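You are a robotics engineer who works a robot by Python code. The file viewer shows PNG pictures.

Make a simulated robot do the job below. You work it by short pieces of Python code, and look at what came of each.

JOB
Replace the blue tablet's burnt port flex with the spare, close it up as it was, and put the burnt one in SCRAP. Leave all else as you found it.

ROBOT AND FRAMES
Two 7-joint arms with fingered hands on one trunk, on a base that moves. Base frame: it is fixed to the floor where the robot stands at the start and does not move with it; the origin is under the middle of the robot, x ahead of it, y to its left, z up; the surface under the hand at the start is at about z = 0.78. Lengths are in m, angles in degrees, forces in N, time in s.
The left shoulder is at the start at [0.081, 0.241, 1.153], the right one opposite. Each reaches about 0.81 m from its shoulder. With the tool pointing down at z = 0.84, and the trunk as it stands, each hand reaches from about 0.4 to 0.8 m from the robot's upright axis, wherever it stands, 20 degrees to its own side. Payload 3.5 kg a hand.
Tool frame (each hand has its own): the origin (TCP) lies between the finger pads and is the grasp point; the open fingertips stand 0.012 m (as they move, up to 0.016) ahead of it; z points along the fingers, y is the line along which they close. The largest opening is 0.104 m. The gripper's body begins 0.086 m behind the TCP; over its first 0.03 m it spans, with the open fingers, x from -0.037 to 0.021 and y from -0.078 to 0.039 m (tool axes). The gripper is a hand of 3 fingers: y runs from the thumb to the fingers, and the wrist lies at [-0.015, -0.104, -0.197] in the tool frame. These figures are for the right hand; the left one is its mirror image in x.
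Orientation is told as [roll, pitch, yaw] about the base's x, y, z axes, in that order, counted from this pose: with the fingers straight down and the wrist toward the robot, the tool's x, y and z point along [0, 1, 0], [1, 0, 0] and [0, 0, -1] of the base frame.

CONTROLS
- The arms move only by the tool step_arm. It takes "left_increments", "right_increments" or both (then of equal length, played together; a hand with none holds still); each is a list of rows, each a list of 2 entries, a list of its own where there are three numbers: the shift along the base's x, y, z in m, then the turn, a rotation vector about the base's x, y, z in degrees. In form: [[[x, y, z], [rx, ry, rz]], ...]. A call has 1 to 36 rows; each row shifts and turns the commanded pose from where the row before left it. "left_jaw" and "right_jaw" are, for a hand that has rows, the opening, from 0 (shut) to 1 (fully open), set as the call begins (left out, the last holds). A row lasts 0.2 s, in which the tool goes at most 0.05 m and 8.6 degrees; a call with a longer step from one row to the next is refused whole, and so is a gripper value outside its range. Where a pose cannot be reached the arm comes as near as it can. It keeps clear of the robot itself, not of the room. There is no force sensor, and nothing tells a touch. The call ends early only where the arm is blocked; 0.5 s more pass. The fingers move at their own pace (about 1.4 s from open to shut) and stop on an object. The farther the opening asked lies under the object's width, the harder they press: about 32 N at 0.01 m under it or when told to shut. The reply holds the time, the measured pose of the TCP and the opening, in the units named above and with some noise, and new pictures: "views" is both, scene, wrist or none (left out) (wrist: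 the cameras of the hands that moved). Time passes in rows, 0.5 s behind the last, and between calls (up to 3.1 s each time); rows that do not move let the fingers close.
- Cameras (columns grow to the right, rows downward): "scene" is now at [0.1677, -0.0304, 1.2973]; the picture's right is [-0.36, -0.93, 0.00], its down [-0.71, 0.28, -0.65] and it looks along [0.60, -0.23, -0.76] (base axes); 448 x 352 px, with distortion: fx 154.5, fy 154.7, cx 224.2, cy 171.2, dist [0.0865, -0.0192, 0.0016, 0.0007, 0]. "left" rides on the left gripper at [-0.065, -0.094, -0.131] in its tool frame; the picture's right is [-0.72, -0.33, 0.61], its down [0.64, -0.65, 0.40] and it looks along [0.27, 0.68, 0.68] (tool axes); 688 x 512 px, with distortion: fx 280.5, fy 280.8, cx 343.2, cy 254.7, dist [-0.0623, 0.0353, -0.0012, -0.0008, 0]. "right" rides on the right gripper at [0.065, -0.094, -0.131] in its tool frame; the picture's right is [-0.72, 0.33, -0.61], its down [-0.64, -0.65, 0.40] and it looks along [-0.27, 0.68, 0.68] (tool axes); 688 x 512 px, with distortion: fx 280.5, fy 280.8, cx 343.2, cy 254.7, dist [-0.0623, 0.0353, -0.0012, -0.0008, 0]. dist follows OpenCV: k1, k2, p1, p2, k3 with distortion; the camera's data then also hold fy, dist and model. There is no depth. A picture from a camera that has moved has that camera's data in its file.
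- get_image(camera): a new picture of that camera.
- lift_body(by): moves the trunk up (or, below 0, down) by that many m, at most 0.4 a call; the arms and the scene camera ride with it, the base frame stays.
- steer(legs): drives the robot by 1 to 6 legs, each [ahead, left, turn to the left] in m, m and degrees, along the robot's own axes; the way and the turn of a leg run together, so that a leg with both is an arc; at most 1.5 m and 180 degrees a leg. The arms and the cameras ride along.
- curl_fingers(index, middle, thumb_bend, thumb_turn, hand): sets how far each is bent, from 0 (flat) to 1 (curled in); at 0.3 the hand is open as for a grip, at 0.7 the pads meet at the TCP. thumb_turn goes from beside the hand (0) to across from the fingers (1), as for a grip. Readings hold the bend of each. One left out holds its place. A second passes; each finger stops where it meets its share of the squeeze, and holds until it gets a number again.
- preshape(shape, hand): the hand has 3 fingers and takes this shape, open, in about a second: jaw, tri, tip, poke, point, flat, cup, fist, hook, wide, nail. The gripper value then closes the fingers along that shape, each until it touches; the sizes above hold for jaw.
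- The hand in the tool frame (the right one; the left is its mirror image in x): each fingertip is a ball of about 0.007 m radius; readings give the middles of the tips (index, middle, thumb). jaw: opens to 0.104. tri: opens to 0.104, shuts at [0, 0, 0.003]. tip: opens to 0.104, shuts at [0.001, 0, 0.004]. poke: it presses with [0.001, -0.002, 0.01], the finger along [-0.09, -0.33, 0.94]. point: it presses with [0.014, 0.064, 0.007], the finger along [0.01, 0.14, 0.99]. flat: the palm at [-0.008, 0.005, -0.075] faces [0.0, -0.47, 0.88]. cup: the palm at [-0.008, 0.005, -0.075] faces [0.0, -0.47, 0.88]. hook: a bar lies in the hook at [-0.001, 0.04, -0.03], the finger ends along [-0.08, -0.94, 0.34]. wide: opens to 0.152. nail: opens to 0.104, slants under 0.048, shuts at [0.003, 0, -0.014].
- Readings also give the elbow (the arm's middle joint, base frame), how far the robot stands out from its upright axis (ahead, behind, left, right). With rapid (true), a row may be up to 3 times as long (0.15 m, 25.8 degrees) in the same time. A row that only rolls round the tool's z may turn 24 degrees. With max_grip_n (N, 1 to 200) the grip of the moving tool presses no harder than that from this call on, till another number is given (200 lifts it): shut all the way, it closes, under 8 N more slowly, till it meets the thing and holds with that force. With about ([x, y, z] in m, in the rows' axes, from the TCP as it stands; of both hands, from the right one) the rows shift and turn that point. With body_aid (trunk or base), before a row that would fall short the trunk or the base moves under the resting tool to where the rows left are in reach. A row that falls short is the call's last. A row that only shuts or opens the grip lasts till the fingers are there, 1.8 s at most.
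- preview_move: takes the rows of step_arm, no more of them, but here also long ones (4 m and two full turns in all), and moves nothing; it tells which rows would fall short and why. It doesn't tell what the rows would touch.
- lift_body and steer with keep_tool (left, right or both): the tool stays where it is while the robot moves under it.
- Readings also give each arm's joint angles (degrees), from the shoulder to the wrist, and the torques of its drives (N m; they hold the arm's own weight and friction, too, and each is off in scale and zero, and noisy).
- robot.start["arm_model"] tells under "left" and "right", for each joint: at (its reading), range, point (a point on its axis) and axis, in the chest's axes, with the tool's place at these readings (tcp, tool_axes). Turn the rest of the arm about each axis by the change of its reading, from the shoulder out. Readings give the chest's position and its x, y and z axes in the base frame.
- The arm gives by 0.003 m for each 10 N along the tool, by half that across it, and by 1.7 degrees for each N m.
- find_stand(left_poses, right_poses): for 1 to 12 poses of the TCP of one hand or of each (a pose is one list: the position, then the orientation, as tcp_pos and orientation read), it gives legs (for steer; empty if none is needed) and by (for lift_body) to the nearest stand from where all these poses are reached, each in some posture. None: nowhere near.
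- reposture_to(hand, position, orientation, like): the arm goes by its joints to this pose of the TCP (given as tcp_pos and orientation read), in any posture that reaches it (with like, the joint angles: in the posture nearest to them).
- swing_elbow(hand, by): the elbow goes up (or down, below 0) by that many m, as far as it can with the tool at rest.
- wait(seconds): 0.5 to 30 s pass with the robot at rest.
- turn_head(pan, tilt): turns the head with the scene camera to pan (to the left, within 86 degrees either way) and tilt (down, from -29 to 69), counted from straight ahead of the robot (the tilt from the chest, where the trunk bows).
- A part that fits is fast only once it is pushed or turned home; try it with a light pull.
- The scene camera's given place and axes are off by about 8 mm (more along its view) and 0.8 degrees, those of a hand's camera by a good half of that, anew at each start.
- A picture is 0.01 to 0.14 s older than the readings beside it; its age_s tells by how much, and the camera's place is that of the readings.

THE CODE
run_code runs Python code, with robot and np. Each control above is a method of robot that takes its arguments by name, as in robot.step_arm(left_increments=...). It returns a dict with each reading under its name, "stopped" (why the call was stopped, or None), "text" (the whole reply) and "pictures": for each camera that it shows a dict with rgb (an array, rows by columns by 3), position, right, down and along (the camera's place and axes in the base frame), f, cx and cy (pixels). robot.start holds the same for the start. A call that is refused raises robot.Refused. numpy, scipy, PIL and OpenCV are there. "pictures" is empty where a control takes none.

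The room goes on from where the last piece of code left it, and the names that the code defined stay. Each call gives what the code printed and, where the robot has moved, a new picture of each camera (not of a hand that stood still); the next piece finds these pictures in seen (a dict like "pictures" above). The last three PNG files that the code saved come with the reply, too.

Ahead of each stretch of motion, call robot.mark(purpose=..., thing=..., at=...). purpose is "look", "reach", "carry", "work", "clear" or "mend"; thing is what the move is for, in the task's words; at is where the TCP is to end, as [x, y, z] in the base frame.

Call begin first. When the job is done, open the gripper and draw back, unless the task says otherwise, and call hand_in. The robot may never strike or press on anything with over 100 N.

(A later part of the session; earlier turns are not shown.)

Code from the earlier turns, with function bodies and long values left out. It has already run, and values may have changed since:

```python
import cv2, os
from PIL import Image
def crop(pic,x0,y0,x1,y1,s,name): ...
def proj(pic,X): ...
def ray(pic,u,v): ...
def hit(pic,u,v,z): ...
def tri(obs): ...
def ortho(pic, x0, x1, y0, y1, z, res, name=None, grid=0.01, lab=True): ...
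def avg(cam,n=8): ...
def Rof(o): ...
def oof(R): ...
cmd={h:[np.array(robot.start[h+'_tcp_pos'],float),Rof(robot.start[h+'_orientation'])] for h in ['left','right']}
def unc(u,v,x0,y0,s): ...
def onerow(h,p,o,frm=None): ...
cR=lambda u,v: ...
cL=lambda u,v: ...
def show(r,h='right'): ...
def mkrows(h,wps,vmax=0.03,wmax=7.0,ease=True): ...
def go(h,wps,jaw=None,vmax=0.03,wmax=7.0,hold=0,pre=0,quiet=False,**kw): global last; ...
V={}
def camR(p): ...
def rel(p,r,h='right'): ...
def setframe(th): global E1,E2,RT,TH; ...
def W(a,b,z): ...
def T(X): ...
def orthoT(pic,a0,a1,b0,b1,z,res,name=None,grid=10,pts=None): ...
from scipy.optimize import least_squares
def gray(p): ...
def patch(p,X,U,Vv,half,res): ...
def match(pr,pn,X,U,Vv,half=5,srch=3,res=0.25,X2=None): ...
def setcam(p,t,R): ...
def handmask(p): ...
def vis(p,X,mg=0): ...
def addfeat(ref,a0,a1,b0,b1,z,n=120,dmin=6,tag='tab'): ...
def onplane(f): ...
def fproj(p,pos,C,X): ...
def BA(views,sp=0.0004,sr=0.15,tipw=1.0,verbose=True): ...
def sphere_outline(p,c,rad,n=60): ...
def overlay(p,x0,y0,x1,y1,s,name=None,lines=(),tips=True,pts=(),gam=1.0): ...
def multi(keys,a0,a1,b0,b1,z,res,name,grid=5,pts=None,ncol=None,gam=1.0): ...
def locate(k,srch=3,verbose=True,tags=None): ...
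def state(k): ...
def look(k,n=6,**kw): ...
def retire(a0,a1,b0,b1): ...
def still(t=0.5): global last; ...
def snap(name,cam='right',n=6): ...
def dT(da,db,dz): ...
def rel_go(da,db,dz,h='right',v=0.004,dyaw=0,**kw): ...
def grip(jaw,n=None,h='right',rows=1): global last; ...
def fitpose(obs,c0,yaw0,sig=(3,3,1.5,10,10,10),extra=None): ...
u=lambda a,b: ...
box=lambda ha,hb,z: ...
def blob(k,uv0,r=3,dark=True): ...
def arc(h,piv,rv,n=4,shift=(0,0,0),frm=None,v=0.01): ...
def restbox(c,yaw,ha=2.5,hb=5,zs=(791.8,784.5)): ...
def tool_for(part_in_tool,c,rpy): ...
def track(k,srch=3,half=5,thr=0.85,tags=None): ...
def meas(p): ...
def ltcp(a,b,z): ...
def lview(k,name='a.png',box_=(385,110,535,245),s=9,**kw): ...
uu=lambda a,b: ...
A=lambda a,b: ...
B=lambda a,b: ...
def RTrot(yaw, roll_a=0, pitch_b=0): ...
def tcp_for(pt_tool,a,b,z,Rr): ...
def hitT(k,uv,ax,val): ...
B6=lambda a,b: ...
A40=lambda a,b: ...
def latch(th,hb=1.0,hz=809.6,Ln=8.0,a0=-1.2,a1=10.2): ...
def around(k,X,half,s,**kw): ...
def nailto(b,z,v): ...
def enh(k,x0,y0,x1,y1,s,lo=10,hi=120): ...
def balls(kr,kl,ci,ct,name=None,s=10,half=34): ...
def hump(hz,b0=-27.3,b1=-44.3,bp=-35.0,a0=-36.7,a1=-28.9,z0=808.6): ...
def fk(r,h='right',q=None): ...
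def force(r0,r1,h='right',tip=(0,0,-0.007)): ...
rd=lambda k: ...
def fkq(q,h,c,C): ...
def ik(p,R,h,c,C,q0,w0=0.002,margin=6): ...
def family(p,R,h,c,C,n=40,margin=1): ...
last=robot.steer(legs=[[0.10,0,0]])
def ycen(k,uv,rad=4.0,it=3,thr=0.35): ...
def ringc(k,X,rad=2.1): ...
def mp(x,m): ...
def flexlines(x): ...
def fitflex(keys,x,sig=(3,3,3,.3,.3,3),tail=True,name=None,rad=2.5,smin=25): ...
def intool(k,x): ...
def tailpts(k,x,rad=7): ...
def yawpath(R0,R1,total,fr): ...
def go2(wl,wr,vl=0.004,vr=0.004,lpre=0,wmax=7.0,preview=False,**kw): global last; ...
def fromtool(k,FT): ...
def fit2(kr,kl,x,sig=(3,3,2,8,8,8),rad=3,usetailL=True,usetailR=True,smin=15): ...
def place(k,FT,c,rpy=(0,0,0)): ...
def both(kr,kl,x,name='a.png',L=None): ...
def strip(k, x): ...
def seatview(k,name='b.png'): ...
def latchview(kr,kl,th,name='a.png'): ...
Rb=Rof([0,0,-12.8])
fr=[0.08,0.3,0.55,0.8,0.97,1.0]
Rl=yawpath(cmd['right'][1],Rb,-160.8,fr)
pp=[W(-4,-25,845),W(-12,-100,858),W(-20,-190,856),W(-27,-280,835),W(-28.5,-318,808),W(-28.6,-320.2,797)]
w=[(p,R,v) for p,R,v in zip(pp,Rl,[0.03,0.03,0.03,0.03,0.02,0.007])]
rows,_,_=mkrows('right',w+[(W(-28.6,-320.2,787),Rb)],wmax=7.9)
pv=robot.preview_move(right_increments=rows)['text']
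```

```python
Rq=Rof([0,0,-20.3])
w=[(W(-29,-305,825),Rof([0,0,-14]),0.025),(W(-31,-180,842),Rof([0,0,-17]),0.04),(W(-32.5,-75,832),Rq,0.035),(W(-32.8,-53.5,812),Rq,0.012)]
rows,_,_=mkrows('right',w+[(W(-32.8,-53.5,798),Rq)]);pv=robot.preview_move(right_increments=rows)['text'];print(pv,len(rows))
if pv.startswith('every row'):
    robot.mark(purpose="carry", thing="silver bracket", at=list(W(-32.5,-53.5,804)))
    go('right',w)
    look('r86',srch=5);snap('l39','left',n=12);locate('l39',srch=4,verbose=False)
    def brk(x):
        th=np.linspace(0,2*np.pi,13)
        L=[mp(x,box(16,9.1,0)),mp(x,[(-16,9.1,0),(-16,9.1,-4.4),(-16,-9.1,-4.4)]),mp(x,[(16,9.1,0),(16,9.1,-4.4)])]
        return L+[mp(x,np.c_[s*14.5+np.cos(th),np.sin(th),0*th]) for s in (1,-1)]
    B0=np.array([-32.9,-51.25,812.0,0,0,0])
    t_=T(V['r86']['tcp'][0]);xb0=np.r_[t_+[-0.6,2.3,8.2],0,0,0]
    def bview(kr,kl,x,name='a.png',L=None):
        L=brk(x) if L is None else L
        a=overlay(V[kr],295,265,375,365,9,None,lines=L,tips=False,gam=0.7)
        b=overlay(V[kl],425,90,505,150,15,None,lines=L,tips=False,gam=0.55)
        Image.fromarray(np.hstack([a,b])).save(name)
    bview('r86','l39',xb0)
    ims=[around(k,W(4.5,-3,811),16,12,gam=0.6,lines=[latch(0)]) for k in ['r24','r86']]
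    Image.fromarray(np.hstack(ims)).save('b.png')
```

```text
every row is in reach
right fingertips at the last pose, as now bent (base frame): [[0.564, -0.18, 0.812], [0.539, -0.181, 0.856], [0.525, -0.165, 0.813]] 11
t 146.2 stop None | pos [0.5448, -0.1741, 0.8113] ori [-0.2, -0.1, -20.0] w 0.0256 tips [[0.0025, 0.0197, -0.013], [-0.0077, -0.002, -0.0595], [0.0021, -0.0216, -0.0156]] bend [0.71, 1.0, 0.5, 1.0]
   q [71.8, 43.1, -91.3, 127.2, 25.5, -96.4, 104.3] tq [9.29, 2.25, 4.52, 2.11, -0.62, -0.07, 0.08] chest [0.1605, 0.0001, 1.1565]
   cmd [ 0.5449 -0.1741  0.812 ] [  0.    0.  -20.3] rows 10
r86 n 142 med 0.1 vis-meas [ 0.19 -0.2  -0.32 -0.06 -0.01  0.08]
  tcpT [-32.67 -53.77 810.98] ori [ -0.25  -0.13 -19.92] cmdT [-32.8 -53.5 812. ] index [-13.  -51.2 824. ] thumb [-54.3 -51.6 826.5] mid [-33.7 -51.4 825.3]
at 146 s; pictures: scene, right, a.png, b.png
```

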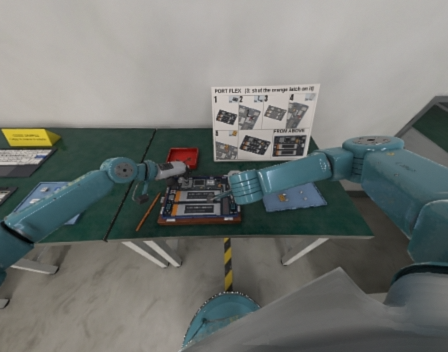

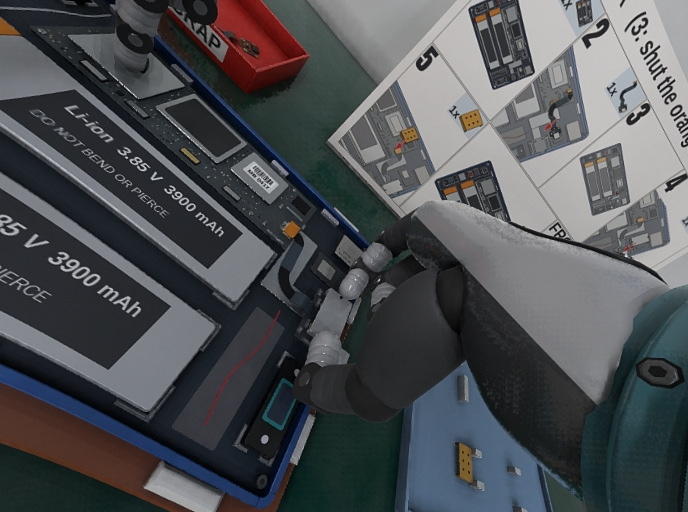

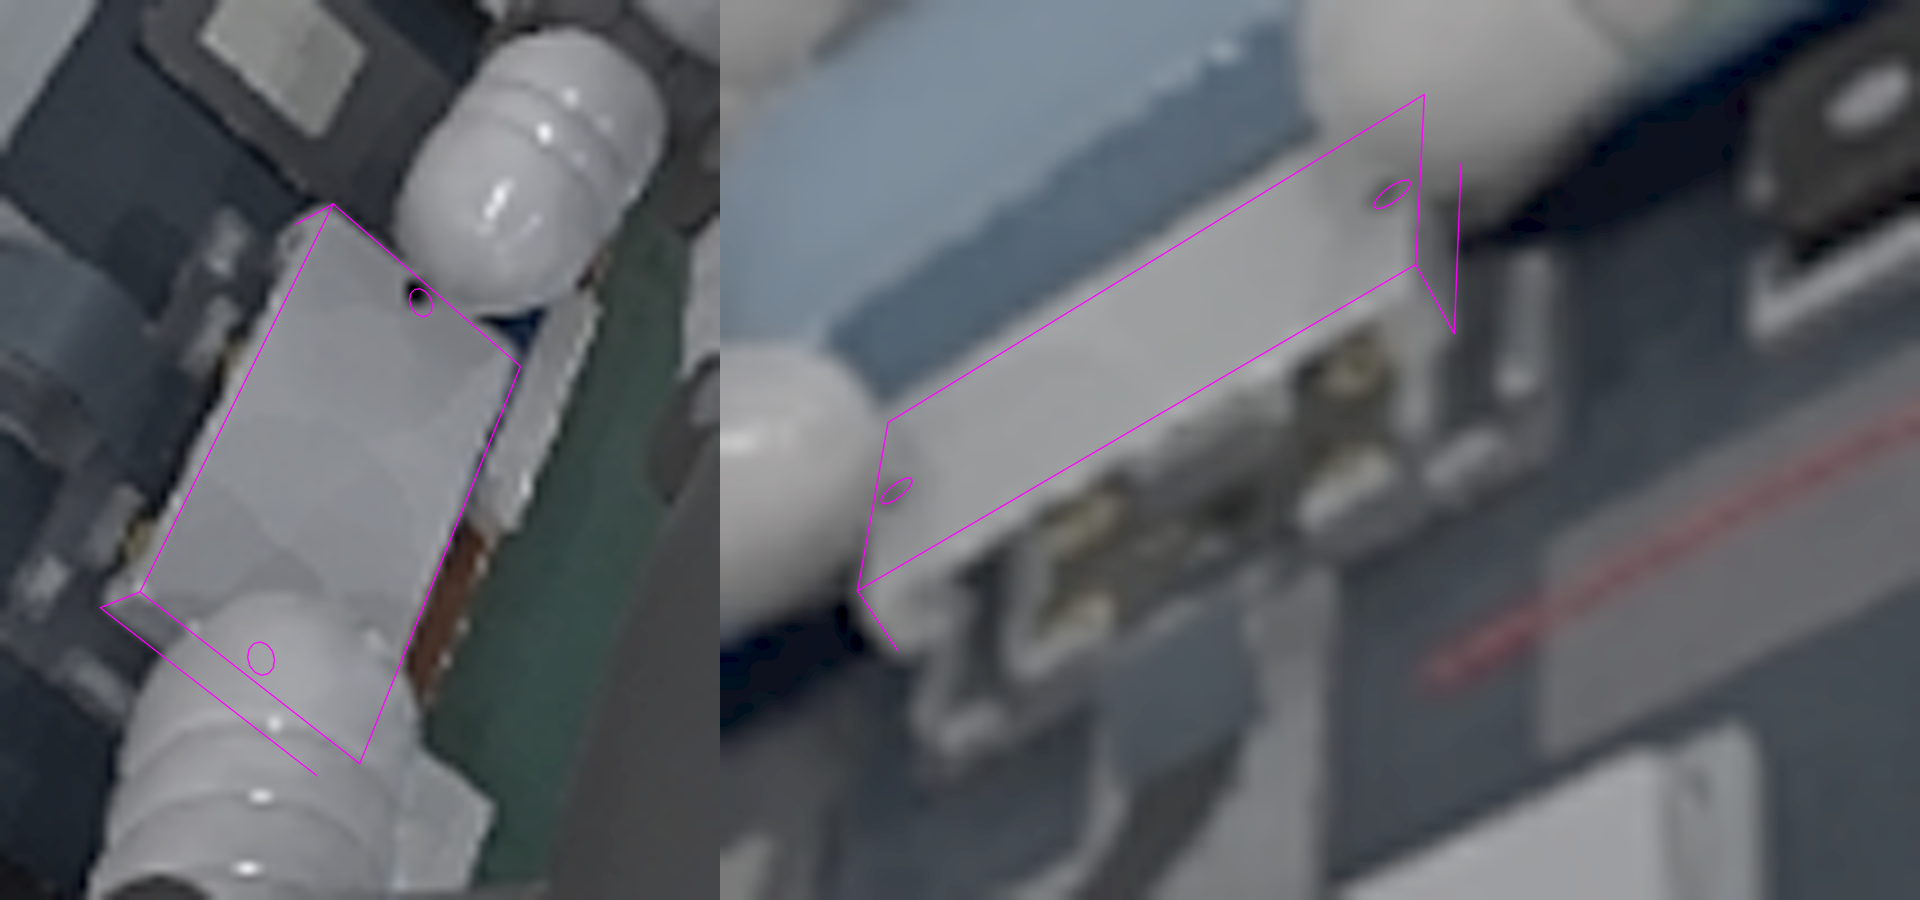

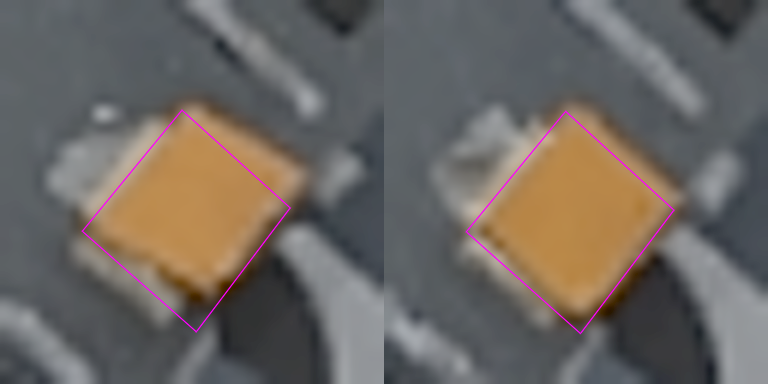

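```python
from scipy.ndimage import map_coordinates, gaussian_filter
def edgeobs(k,x,P0,P1,ts,rng_=2.5,sign=None,chan=None):
    g=V[k]['rgb'].astype(float);g=g.mean(2) if chan is None else chan(g)
    out=[];P0=np.array(P0,float);P1=np.array(P1,float)
    for t in ts:
        m=P0+(P1-P0)*t;uv=proj(V[k],mp(x,[m]))[0];u2=proj(V[k],mp(x,[m+(P1-P0)*0.01]))[0]
        d=(u2-uv)/np.linalg.norm(u2-uv);n=np.array([-d[1],d[0]])
        if n@(uv-proj(V[k],mp(x,[(0,0,0)]))[0])<0: n=-n
        s=np.arange(-rng_-1,rng_+1.01,0.1)
        pr=np.mean([map_coordinates(g,[uv[1]+s*n[1]+o*d[1],uv[0]+s*n[0]+o*d[0]],order=3) for o in (-1,0,1)],0)
        gr=pr[:-20]-pr[20:];gr=gr if sign is None or sign>0 else -gr
        i=int(np.argmax(gr))
        if 0<i<len(gr)-1 and gr[i]>8: out.append((k,m,uv+n*s[i+10],n))
    return out
def darkc(k,uv,rad=2.6):
    g=V[k]['rgb'].astype(np.float32).mean(2);uv=np.array(uv,float)
    for _ in range(3):
        x0,y0=int(uv[0])-6,int(uv[1])-6
        w=cv2.resize(g[y0:y0+13,x0:x0+13],None,fx=7,fy=7,interpolation=cv2.INTER_CUBIC)
        xs=x0+(np.arange(91)+.5)/7-.5;ys=y0+(np.arange(91)+.5)/7-.5;XX,YY=np.meshgrid(xs,ys)
        m=np.hypot(XX-uv[0],YY-uv[1])<rad;lo,hi=w[m].min(),np.percentile(w[m],85)
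        ww=np.clip((lo+hi)/2-w,0,None)*m;uv=np.array([(ww*XX).sum(),(ww*YY).sum()])/ww.sum()
    return uv,hi-lo
def solve(eo,po,x0,sig):
    x0=np.array(x0,float)
    def fun(x):
        r=[(proj(V[k],mp(x,[m]))[0]-uv)@n/0.35 for k,m,uv,n in eo]
        for k,m,uv,sg in po: r+=list((proj(V[k],mp(x,[m]))[0]-uv)/sg)
        return np.r_[r,(x-x0)/sig]
    s=least_squares(fun,x0,loss='soft_l1');cov=np.sqrt(np.diag(np.linalg.inv(s.jac.T@s.jac)))
    print('pose',s.x.round(2),'+-',cov.round(1),'n',len(eo),len(po),'rms',np.sqrt(np.mean(s.fun[:-6]**2)).round(2));return s.x
def fitbrk(kr,kl,x,sig=(2,2,1,3,3,3)):
    x0=x
    for it in range(2):
        eo=edgeobs(kr,x,(16,-9.1,0),(-16,-9.1,0),np.linspace(0.08,0.6,6))+edgeobs(kr,x,(16,9.1,-1),(-16,9.1,-1),np.linspace(0.15,0.8,6))+edgeobs(kr,x,(16,9.1,0),(16,-9.1,0),[0.08,0.16,0.24])
        po=[(kr,(14.5,0,0),darkc(kr,proj(V[kr],mp(x,[(14.5,0,0)]))[0])[0],0.2)]
        if kl:
            eo+=edgeobs(kl,x,(16,-9.1,0),(-16,-9.1,0),np.linspace(0.1,0.75,6))
            for s in (1,-1):
                uv,c=darkc(kl,proj(V[kl],mp(x,[(s*14.5,0,0)]))[0],2.0)
                if c>8: po.append((kl,(s*14.5,0,0),uv,0.5))
        x=solve(eo,po,x0,sig)
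    return x
print('seated ref');xr24=fitbrk('r24',None,B0,sig=(2,2,.01,.01,.01,3));xr25=fitbrk('r25',None,B0,sig=(2,2,.01,.01,.01,3))
xb1=fitbrk('r86','l39',xb0+[0.2,0.6,0,0,0,0])
bview('r86','l39',xb1)
```

```text
seated ref
pose [-32.57 -51.19 812.     0.    -0.     0.2 ] +- [0.3 0.1 0.  0.  0.  0.8] n 15 1 rms 1.82
pose [-32.54 -51.19 812.     0.    -0.     0.29] +- [0.3 0.1 0.  0.  0.  0.9] n 15 1 rms 2.44
pose [-32.51 -51.24 812.     0.    -0.    -0.07] +- [0.3 0.1 0.  0.  0.  0.8] n 15 1 rms 1.5
pose [-32.48 -51.25 812.     0.    -0.    -0.07] +- [0.3 0.1 0.  0.  0.  0.8] n 15 1 rms 2.49
pose [-33.31 -50.73 819.69  -3.82   0.28   1.27] +- [0.2 0.1 0.2 1.1 0.9 0.7] n 21 3 rms 1.09
pose [-33.32 -50.77 819.71  -3.32   0.32   1.02] +- [0.2 0.1 0.2 1.1 0.9 0.7] n 21 3 rms 0.69
at 146 s; pictures: a.png
```

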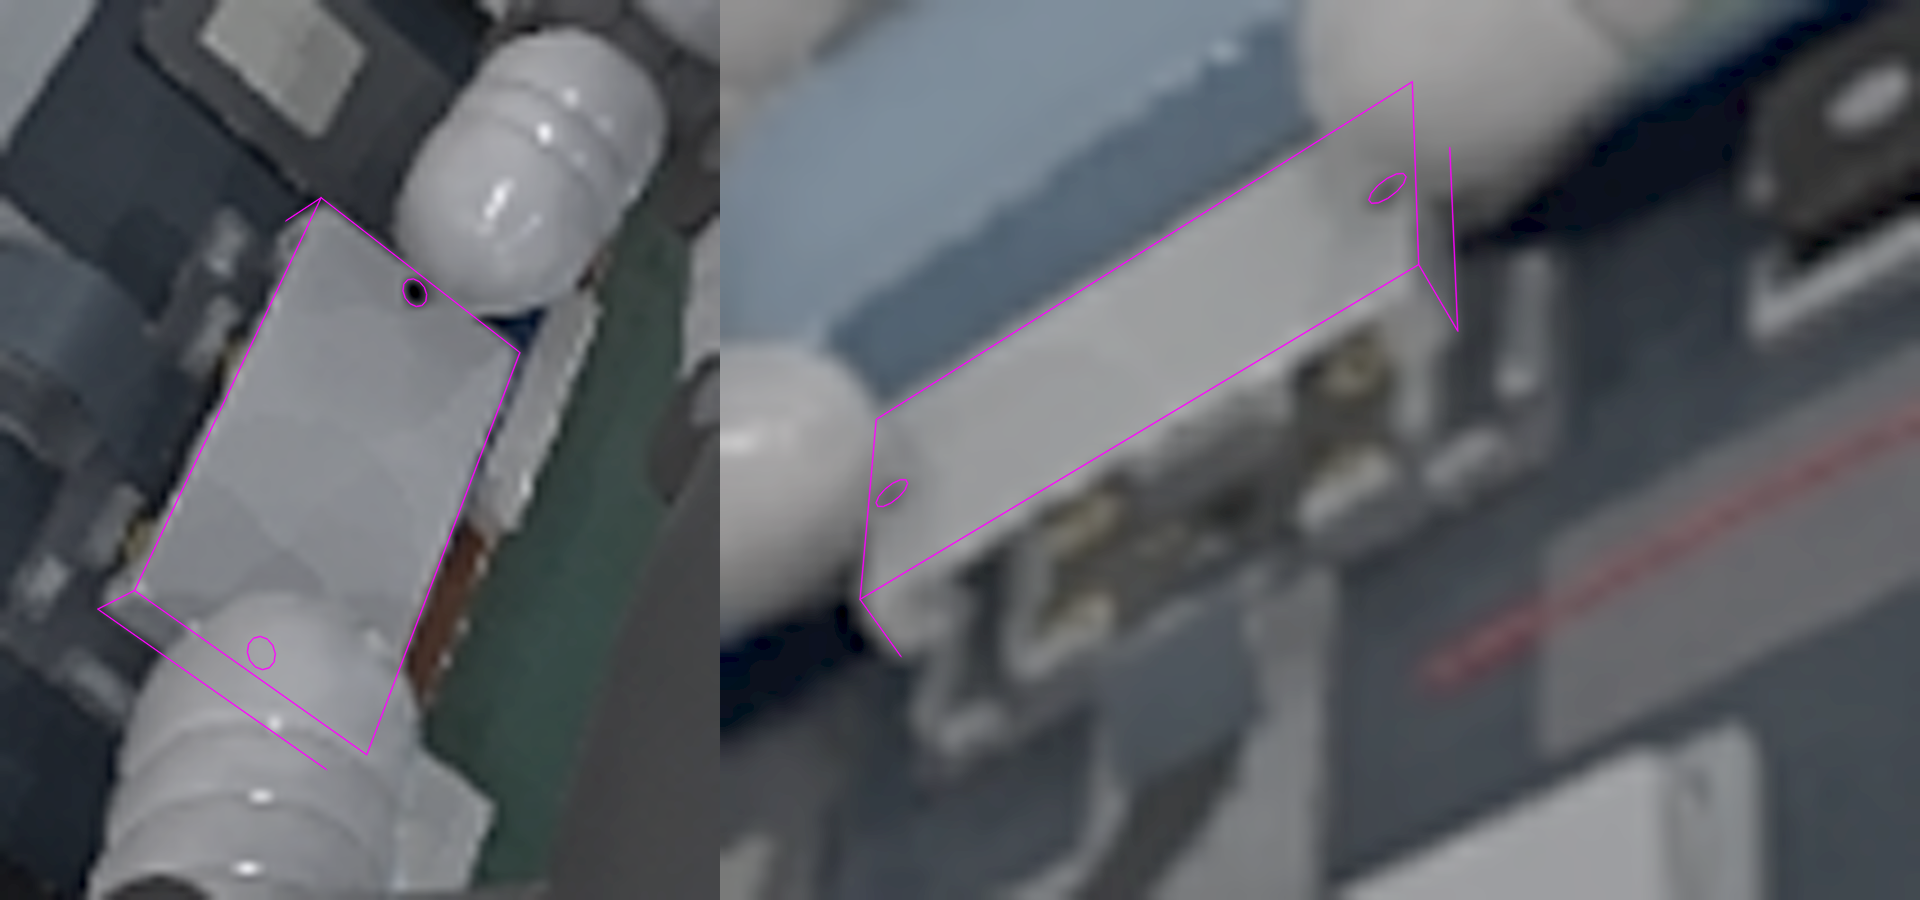

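```python
def brkobs(kr,kl,x):
    eo=edgeobs(kr,x,(16,-9.1,0),(-16,-9.1,0),np.linspace(0.08,0.5,6))+edgeobs(kr,x,(16,9.1,-1),(-16,9.1,-1),np.linspace(0.15,0.8,6),rng_=1.8)+edgeobs(kr,x,(16,9.1,0),(16,-9.1,0),[0.08,0.16,0.24])
    if kl: eo+=edgeobs(kl,x,(16,-9.1,0),(-16,-9.1,0),np.linspace(0.1,0.75,6))+edgeobs(kl,x,(16,9.1,-1),(-16,9.1,-1),[0.2,0.27,0.34,0.66,0.73,0.8])
    return eo
def resid(eo,x):
    print([(k,tuple(np.round(m,0).astype(int).tolist()),round(float((uv-proj(V[k],mp(x,[m]))[0])@n),1)) for k,m,uv,n in eo])
resid(brkobs('r24',None,B0),B0);print(darkc('r24',proj(V['r24'],mp(B0,[(14.5,0,0)]))[0])[0]-proj(V['r24'],mp(B0,[(14.5,0,0)]))[0])
resid(brkobs('r25',None,B0),B0);print(darkc('r25',proj(V['r25'],mp(B0,[(14.5,0,0)]))[0])[0]-proj(V['r25'],mp(B0,[(14.5,0,0)]))[0])
x_=xb1.copy();x_[3]=0
resid(brkobs('r86','l39',x_),x_)
x36=fitbrk('r36','l4',np.r_[-33,-51.7,816,0,0,0],sig=(2,2,1,.5,3,3));resid(brkobs('r36','l4',x36),x36)
xb2=fitbrk('r86','l39',x_,sig=(2,2,1,.5,3,3));resid(brkobs('r86','l39',xb2),xb2)
bview('r86','l39',xb2)
```

```text
[('r24', (13, -9, 0), -0.2), ('r24', (11, -9, 0), -0.2), ('r24', (8, -9, 0), 0.0), ('r24', (5, -9, 0), -0.3), ('r24', (3, -9, 0), -0.3), ('r24', (0, -9, 0), -0.2), ('r24', (11, 9, -1), -0.4), ('r24', (7, 9, -1), 0.4), ('r24', (3, 9, -1), -0.4), ('r24', (-1, 9, -1), -0.3), ('r24', (-5, 9, -1), -0.2), ('r24', (-10, 9, -1), 0.8), ('r24', (16, 8, 0), -0.1), ('r24', (16, 6, 0), 0.0), ('r24', (16, 5, 0), 0.0)]
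[ 1.09378799 -1.20027602]
[('r25', (13, -9, 0), 0.1), ('r25', (11, -9, 0), -0.1), ('r25', (8, -9, 0), -0.1), ('r25', (5, -9, 0), 0.1), ('r25', (3, -9, 0), -0.1), ('r25', (0, -9, 0), -0.3), ('r25', (11, 9, -1), -0.6), ('r25', (7, 9, -1), 0.5), ('r25', (3, 9, -1), -0.5), ('r25', (-1, 9, -1), -0.3), ('r25', (-5, 9, -1), -0.3), ('r25', (-10, 9, -1), 0.5), ('r25', (16, 8, 0), -0.1), ('r25', (16, 6, 0), 0.1), ('r25', (16, 5, 0), 0.2)]
[ 0.88686917 -1.0839638 ]
[('r86', (13, -9, 0), 0.1), ('r86', (11, -9, 0), 0.1), ('r86', (8, -9, 0), -0.1), ('r86', (5, -9, 0), 0.0), ('r86', (3, -9, 0), 0.4), ('r86', (0, -9, 0), 0.5), ('r86', (7, 9, -1), -0.1), ('r86', (3, 9, -1), 0.1), ('r86', (-1, 9, -1), 0.0), ('r86', (-5, 9, -1), 0.4), ('r86', (-10, 9, -1), 0.4), ('r86', (16, 8, 0), -0.7), ('r86', (16, 6, 0), -0.6), ('r86', (16, 5, 0), -0.4), ('l39', (13, -9, 0), 0.8), ('l39', (9, -9, 0), 0.8), ('l39', (4, -9, 0), 0.8), ('l39', (0, -9, 0), 0.6), ('l39', (-4, -9, 0), 0.8), ('l39', (-8, -9, 0), 0.6), ('l39', (10, 9, -1), 0.8), ('l39', (7, 9, -1), 0.5), ('l39', (5, 9, -1), 0.3), ('l39', (-5, 9, -1), 0.6), ('l39', (-7, 9, -1), 1.0), ('l39', (-10, 9, -1), 0.7)]
pose [-33.17 -51.31 816.75  -0.15   0.17  -0.34] +- [0.2 0.1 0.2 0.5 0.8 0.6] n 21 3 rms 0.44
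pose [-33.16 -51.33 816.73  -0.14   0.09  -0.25] +- [0.2 0.1 0.2 0.5 0.8 0.6] n 21 3 rms 0.55
[('r36', (13, -9, 0), 0.1), ('r36', (11, -9, 0), 0.2), ('r36', (8, -9, 0), -0.2), ('r36', (5, -9, 0), 0.1), ('r36', (3, -9, 0), -0.1), ('r36', (0, -9, 0), -0.2), ('r36', (11, 9, -1), 0.7), ('r36', (7, 9, -1), -0.3), ('r36', (3, 9, -1), -0.2), ('r36', (-1, 9, -1), -0.1), ('r36', (-5, 9, -1), 0.0), ('r36', (-10, 9, -1), 0.0), ('r36', (16, 8, 0), -0.1), ('r36', (16, 6, 0), -0.1), ('r36', (16, 5, 0), -0.2), ('l4', (13, -9, 0), 0.1), ('l4', (9, -9, 0), 0.1), ('l4', (4, -9, 0), 0.1), ('l4', (0, -9, 0), 0.0), ('l4', (-4, -9, 0), 0.1), ('l4', (-8, -9, 0), 0.1), ('l4', (10, 9, -1), 0.1), ('l4', (7, 9, -1), -0.3), ('l4', (5, 9, -1), -0.3), ('l4', (-5, 9, -1), -0.1), ('l4', (-7, 9, -1), -0.2), ('l4', (-10, 9, -1), -0.2)]
pose [-33.64 -50.57 820.11  -1.43   0.52   1.18] +- [0.3 0.2 0.3 1.1 1.  0.8] n 21 3 rms 1.24
pose [-33.65 -50.57 820.09  -1.37   0.51   1.29] +- [0.3 0.2 0.3 1.1 1.  0.8] n 21 3 rms 1.25
[('r86', (13, -9, 0), 0.0), ('r86', (11, -9, 0), 0.0), ('r86', (8, -9, 0), -0.2), ('r86', (5, -9, 0), -0.1), ('r86', (3, -9, 0), 0.2), ('r86', (0, -9, 0), 0.3), ('r86', (11, 9, -1), 1.7), ('r86', (7, 9, -1), -0.3), ('r86', (3, 9, -1), 0.0), ('r86', (-1, 9, -1), -0.2), ('r86', (-5, 9, -1), 0.2), ('r86', (-10, 9, -1), 0.4), ('r86', (16, 8, 0), -0.4), ('r86', (16, 6, 0), -0.3), ('r86', (16, 5, 0), -0.2), ('l39', (13, -9, 0), 0.3), ('l39', (9, -9, 0), 0.3), ('l39', (4, -9, 0), 0.2), ('l39', (0, -9, 0), 0.1), ('l39', (-4, -9, 0), 0.1), ('l39', (-8, -9, 0), -0.1), ('l39', (10, 9, -1), 0.8), ('l39', (7, 9, -1), 0.5), ('l39', (5, 9, -1), 0.4), ('l39', (-5, 9, -1), 0.7), ('l39', (-7, 9, -1), 1.1), ('l39', (-10, 9, -1), 0.8)]
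at 146 s; pictures: a.png
```

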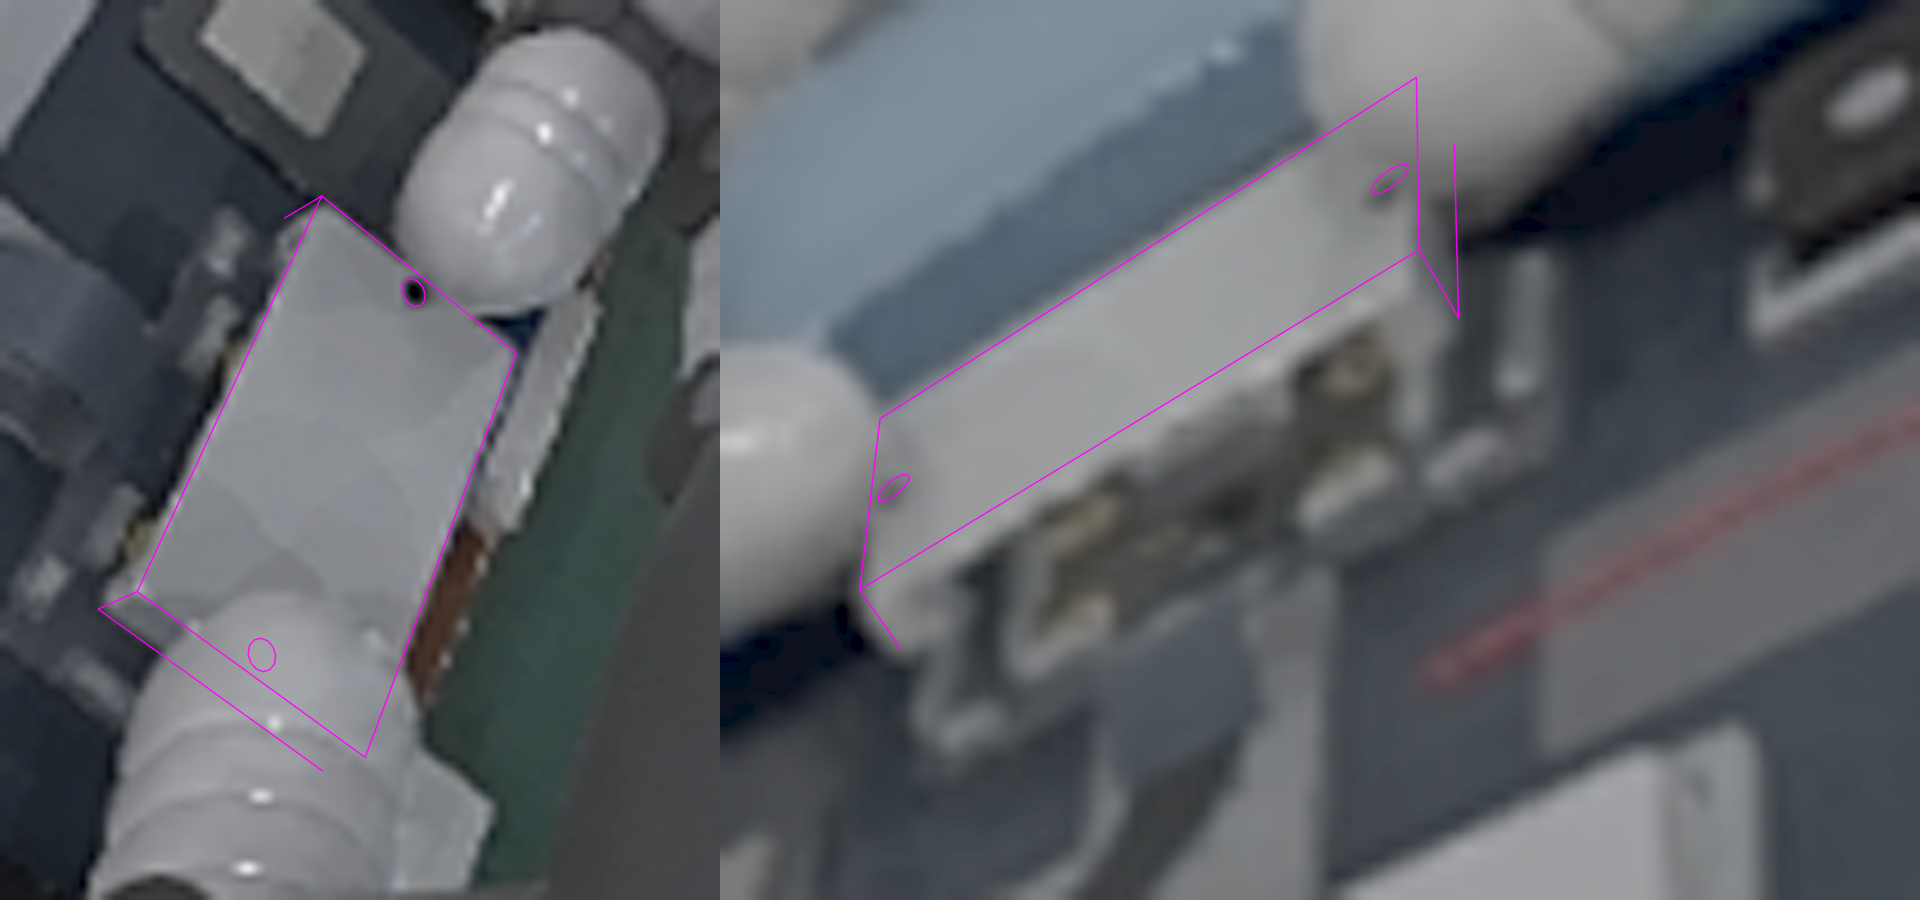

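```python
def fitbrk(kr,kl,x,sig=(2,2,1,5,2,2),hole=True):
    x0=x
    for it in range(2):
        eo=[e for e in brkobs(kr,kl,x)]
        po=[(kr,(14.5,0,0),darkc(kr,proj(V[kr],mp(x,[(14.5,0,0)]))[0],1.9)[0],0.3)] if hole else []
        x=solve(eo,po,x0,sig)
    return x
xb3=fitbrk('r86','l39',xb1)
bview('r86','l39',xb3,'b.png')
FB=intool('r86',xb3);print((FB[0]*1000).round(2))
pa,Ra1=place('r86',FB,B0[:3]+[0,0.15,5.2],(-0.7,0,0));pb,_=place('r86',FB,B0[:3]+[0,0.1,2.4],(-0.7,0,0))
print(T(pb),oof(Ra1))
go('right',[(pa,Ra1,0.0015),(pb,Ra1,0.0015)],wmax=3)
look('r87',srch=5);snap('l40','left',n=12);locate('l40',srch=4,verbose=False)
xb4=fitbrk('r87','l40',fromtool('r87',FB),sig=(1,1,.6,3,2,2))
print(force(rd('r86'),rd('r87')))
bview('r87','l40',xb4)
```

```text
pose [-33.54 -50.72 819.75  -3.34  -0.17   1.34] +- [0.2 0.1 0.1 0.6 0.9 0.8] n 27 1 rms 0.69
pose [-33.53 -50.73 819.74  -3.39  -0.22   1.45] +- [0.2 0.1 0.1 0.6 0.9 0.7] n 27 1 rms 0.69
[ 3.   -0.83 -8.78]
[-32.28149533 -53.52422399 806.51952826] [  2.68286194   0.303158   -21.73802044]
t 147.3 stop None | pos [0.5452, -0.1738, 0.8062] ori [2.5, 0.1, -21.7] w 0.0256 tips [[0.0025, 0.0197, -0.013], [-0.0077, -0.002, -0.0595], [0.0021, -0.0216, -0.0156]] bend [0.71, 1.0, 0.5, 1.0]
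   q [70.2, 44.3, -90.7, 127.2, 24.1, -94.3, 106.5] tq [9.24, 2.0, 4.56, 1.99, -0.65, -0.24, 0.09] chest [0.1605, 0.0, 1.1565]
   cmd [ 0.5454 -0.1743  0.8065] [  2.68   0.3  -21.74] rows 4
r87 n 139 med 0.08 vis-meas [ 0.55 -0.62 -0.19  0.    0.09  0.15]
  tcpT [-32.03 -53.77 806.01] ori [  2.47   0.18 -21.55] cmdT [-32.28 -53.52 806.52] index [-12.2 -52.4 819. ] thumb [-53.5 -51.8 821.8] mid [-32.9 -52.1 820.4]
pose [-32.73 -51.24 814.94  -1.     0.11  -0.11] +- [0.2 0.1 0.1 0.6 0.8 0.7] n 27 1 rms 0.46
pose [-32.75 -51.25 814.94  -1.01   0.08  -0.08] +- [0.2 0.1 0.1 0.6 0.8 0.7] n 27 1 rms 0.48
(array([-0.1,  0.6, -0.4]), array([-0.16, -0.49, -0.01, -0.07, -0.  , -0.05,  0.02]))
at 147 s; pictures: scene, right, b.png, a.png
```

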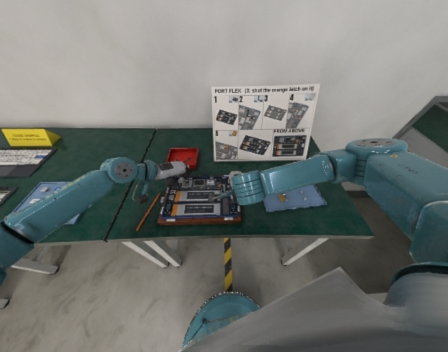

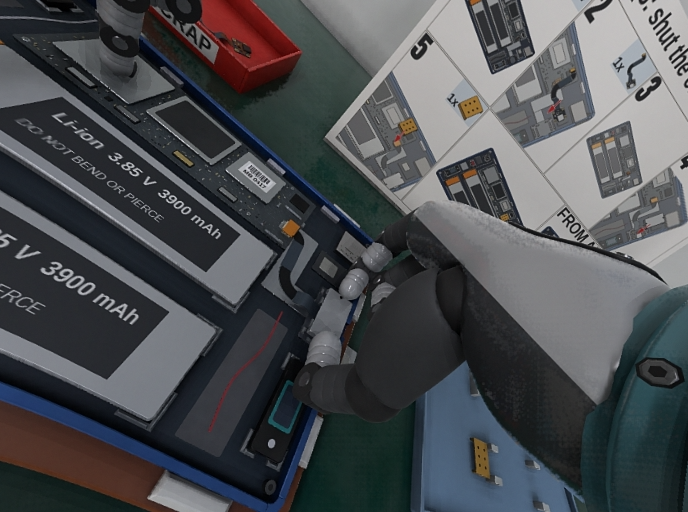

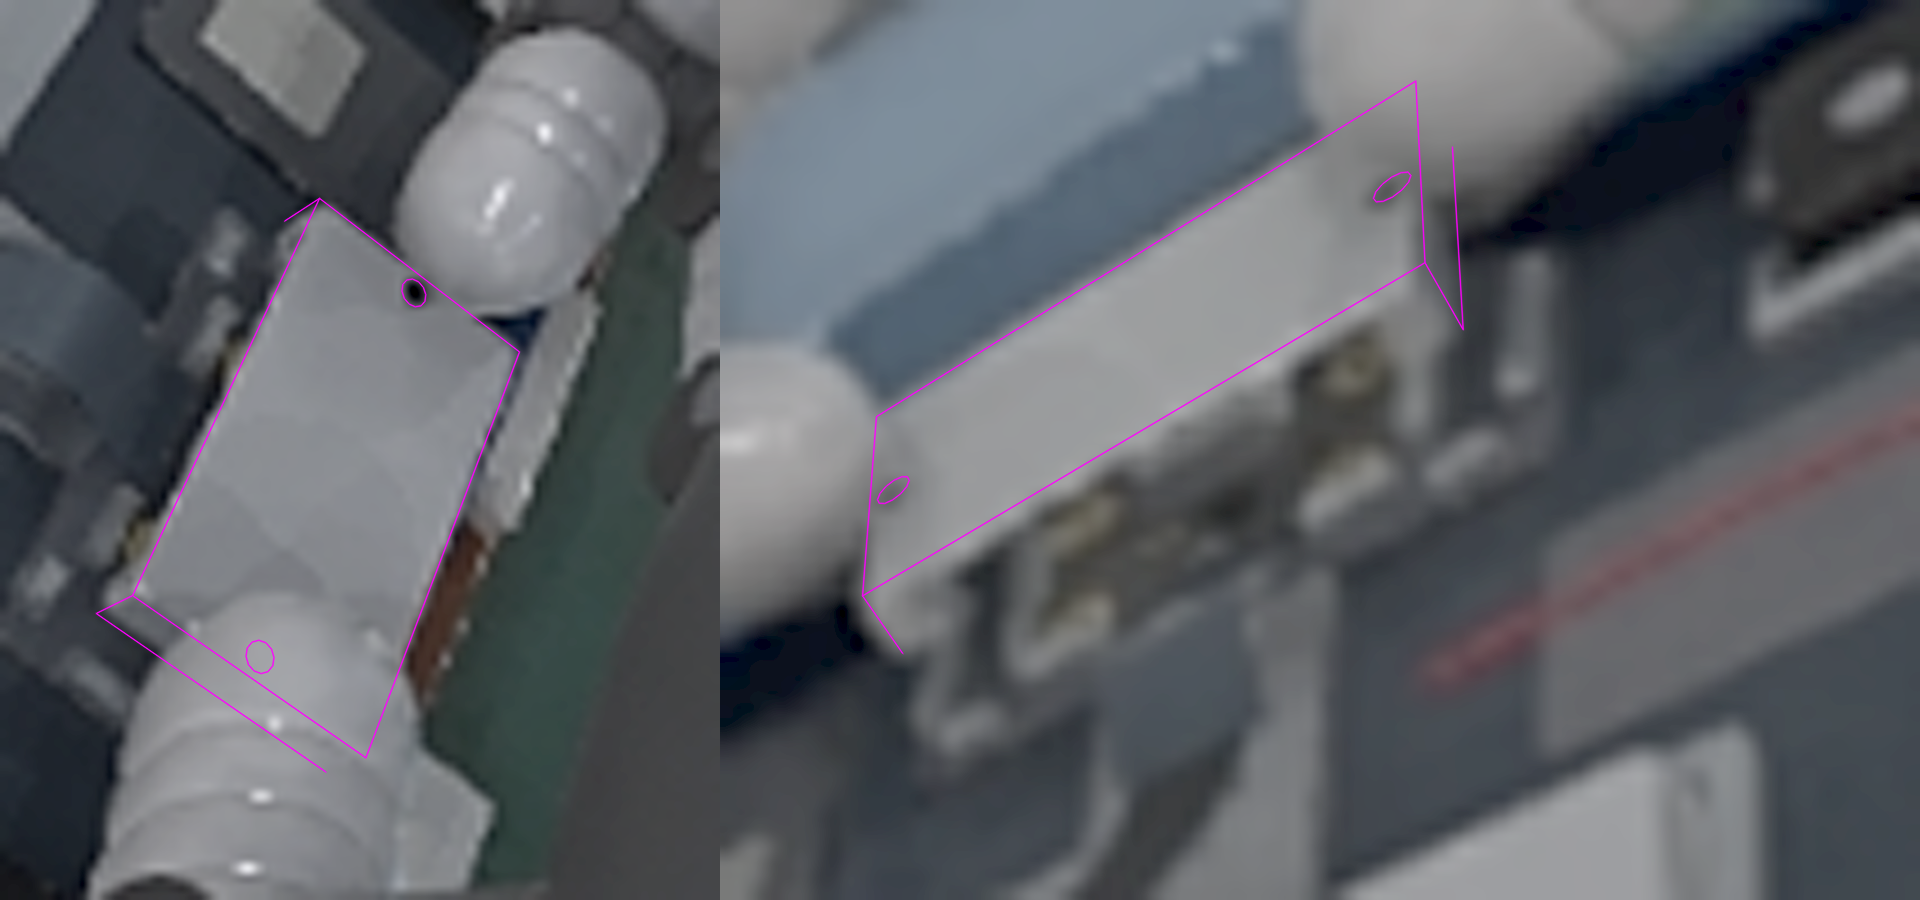

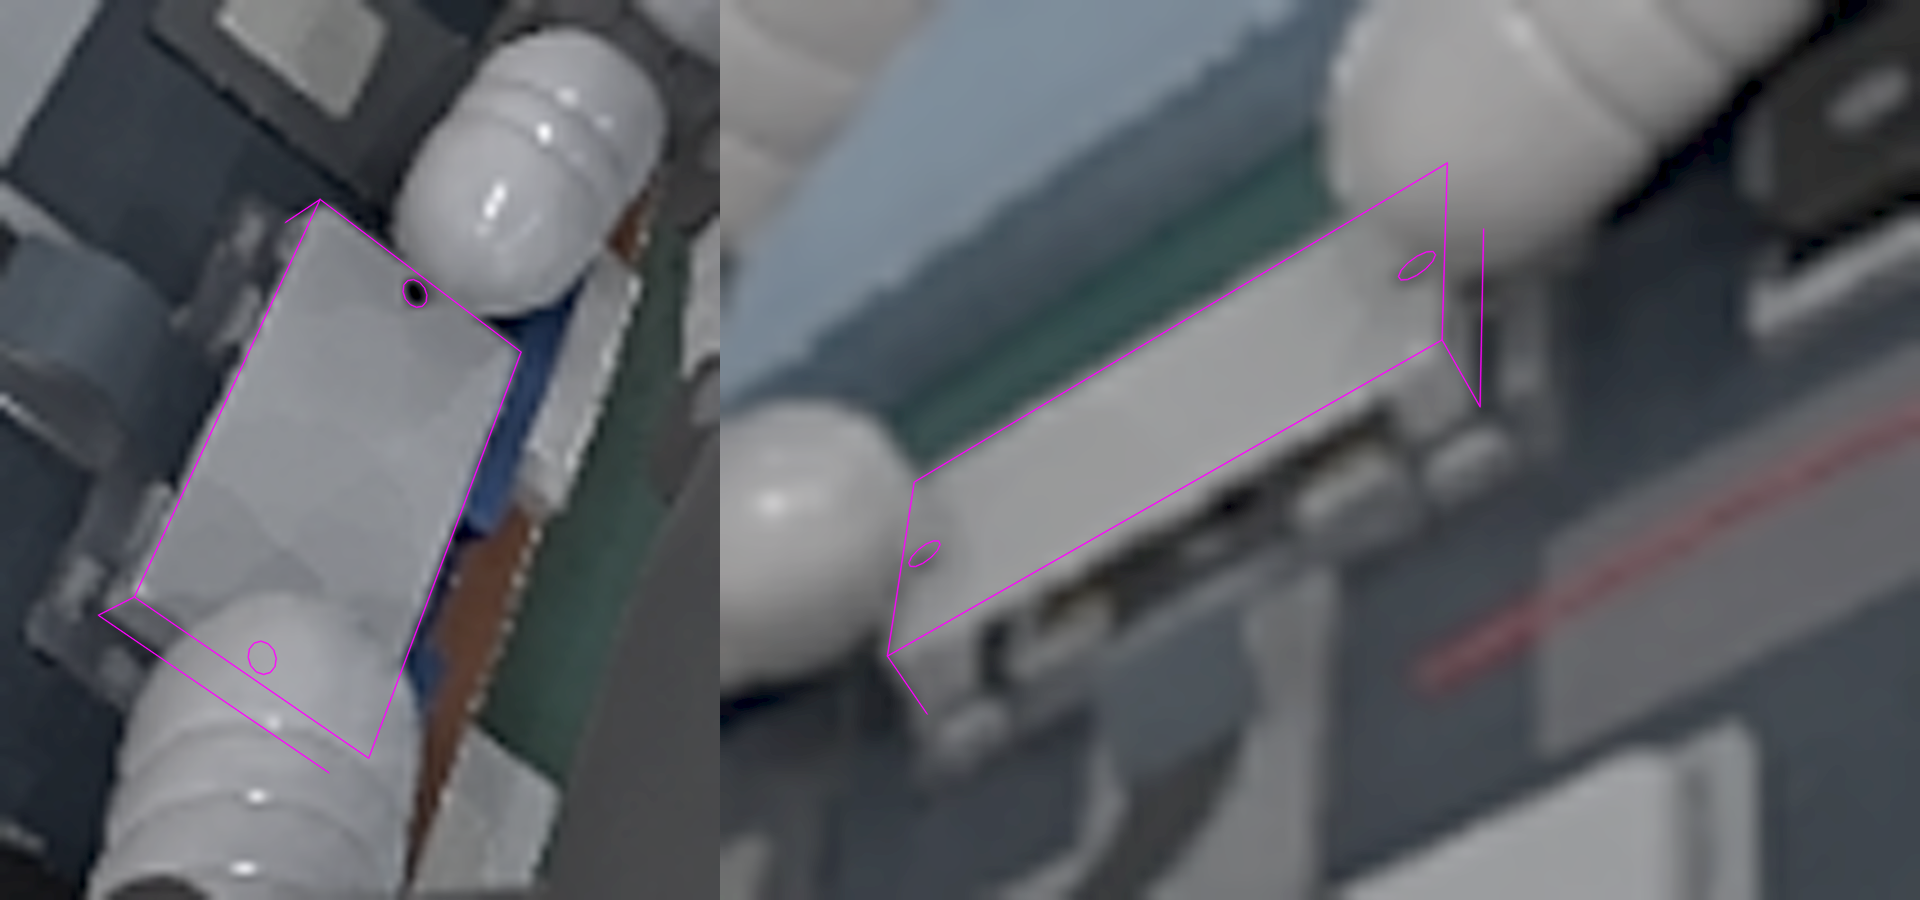

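```python
p_=cmd['right'][0].copy();R_=cmd['right'][1]
robot.mark(purpose="work", thing="silver bracket", at=list(p_+dT(-0.1,0,-7.5)))
go('right',[(p_+dT(-0.1,0,-3.0),R_,0.001),(p_+dT(-0.1,0,-7.5),R_,0.0015)])
look('r88',srch=5);snap('l41','left',n=12);locate('l41',srch=4,verbose=False)
xb5=fitbrk('r88','l41',B0+[0.1,0,0.2,0,0,0],sig=(1,1,1,3,2,2),hole=False)
print(force(rd('r87'),rd('r88')))
bview('r88','l41',B0)
```

```text
t 149.0 stop None | pos [0.545, -0.1741, 0.8028] ori [2.7, 0.0, -21.6] w 0.0264 tips [[0.0015, 0.0197, -0.0136], [-0.0077, -0.002, -0.0595], [0.0021, -0.0216, -0.0156]] bend [0.71, 1.0, 0.5, 1.0]
   q [71.0, 44.3, -92.1, 126.9, 23.9, -93.5, 107.3] tq [7.13, 2.03, 3.04, 0.04, -0.35, 0.2, 0.01] chest [0.1619, -0.0008, 1.1556]
   cmd [ 0.5453 -0.1742  0.799 ] [  2.68   0.3  -21.74] rows 7
r88 n 138 med 0.11 vis-meas [ 0.37 -0.13 -0.11 -0.11  0.06  0.06]
  tcpT [-32.3  -53.63 802.69] ori [  2.58   0.01 -21.54] cmdT [-32.38 -53.52 799.02] index [-12.6 -53.3 816.3] thumb [-53.9 -51.6 818.4] mid [-33.2 -52.5 817.4]
pose [-33.3  -51.23 812.29   2.36   0.28  -0.57] +- [0.3 0.1 0.1 0.6 0.9 0.9] n 27 0 rms 1.28
pose [-33.33 -51.21 812.31   2.33   0.14  -0.42] +- [0.3 0.1 0.1 0.6 0.9 0.8] n 27 0 rms 1.29
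(array([-3.3, -2.3,  9.6]), array([ 0.07,  0.02,  0.22, -0.14, -0.  ,  0.05, -0.09]))
at 149 s; pictures: scene, right, a.png
```

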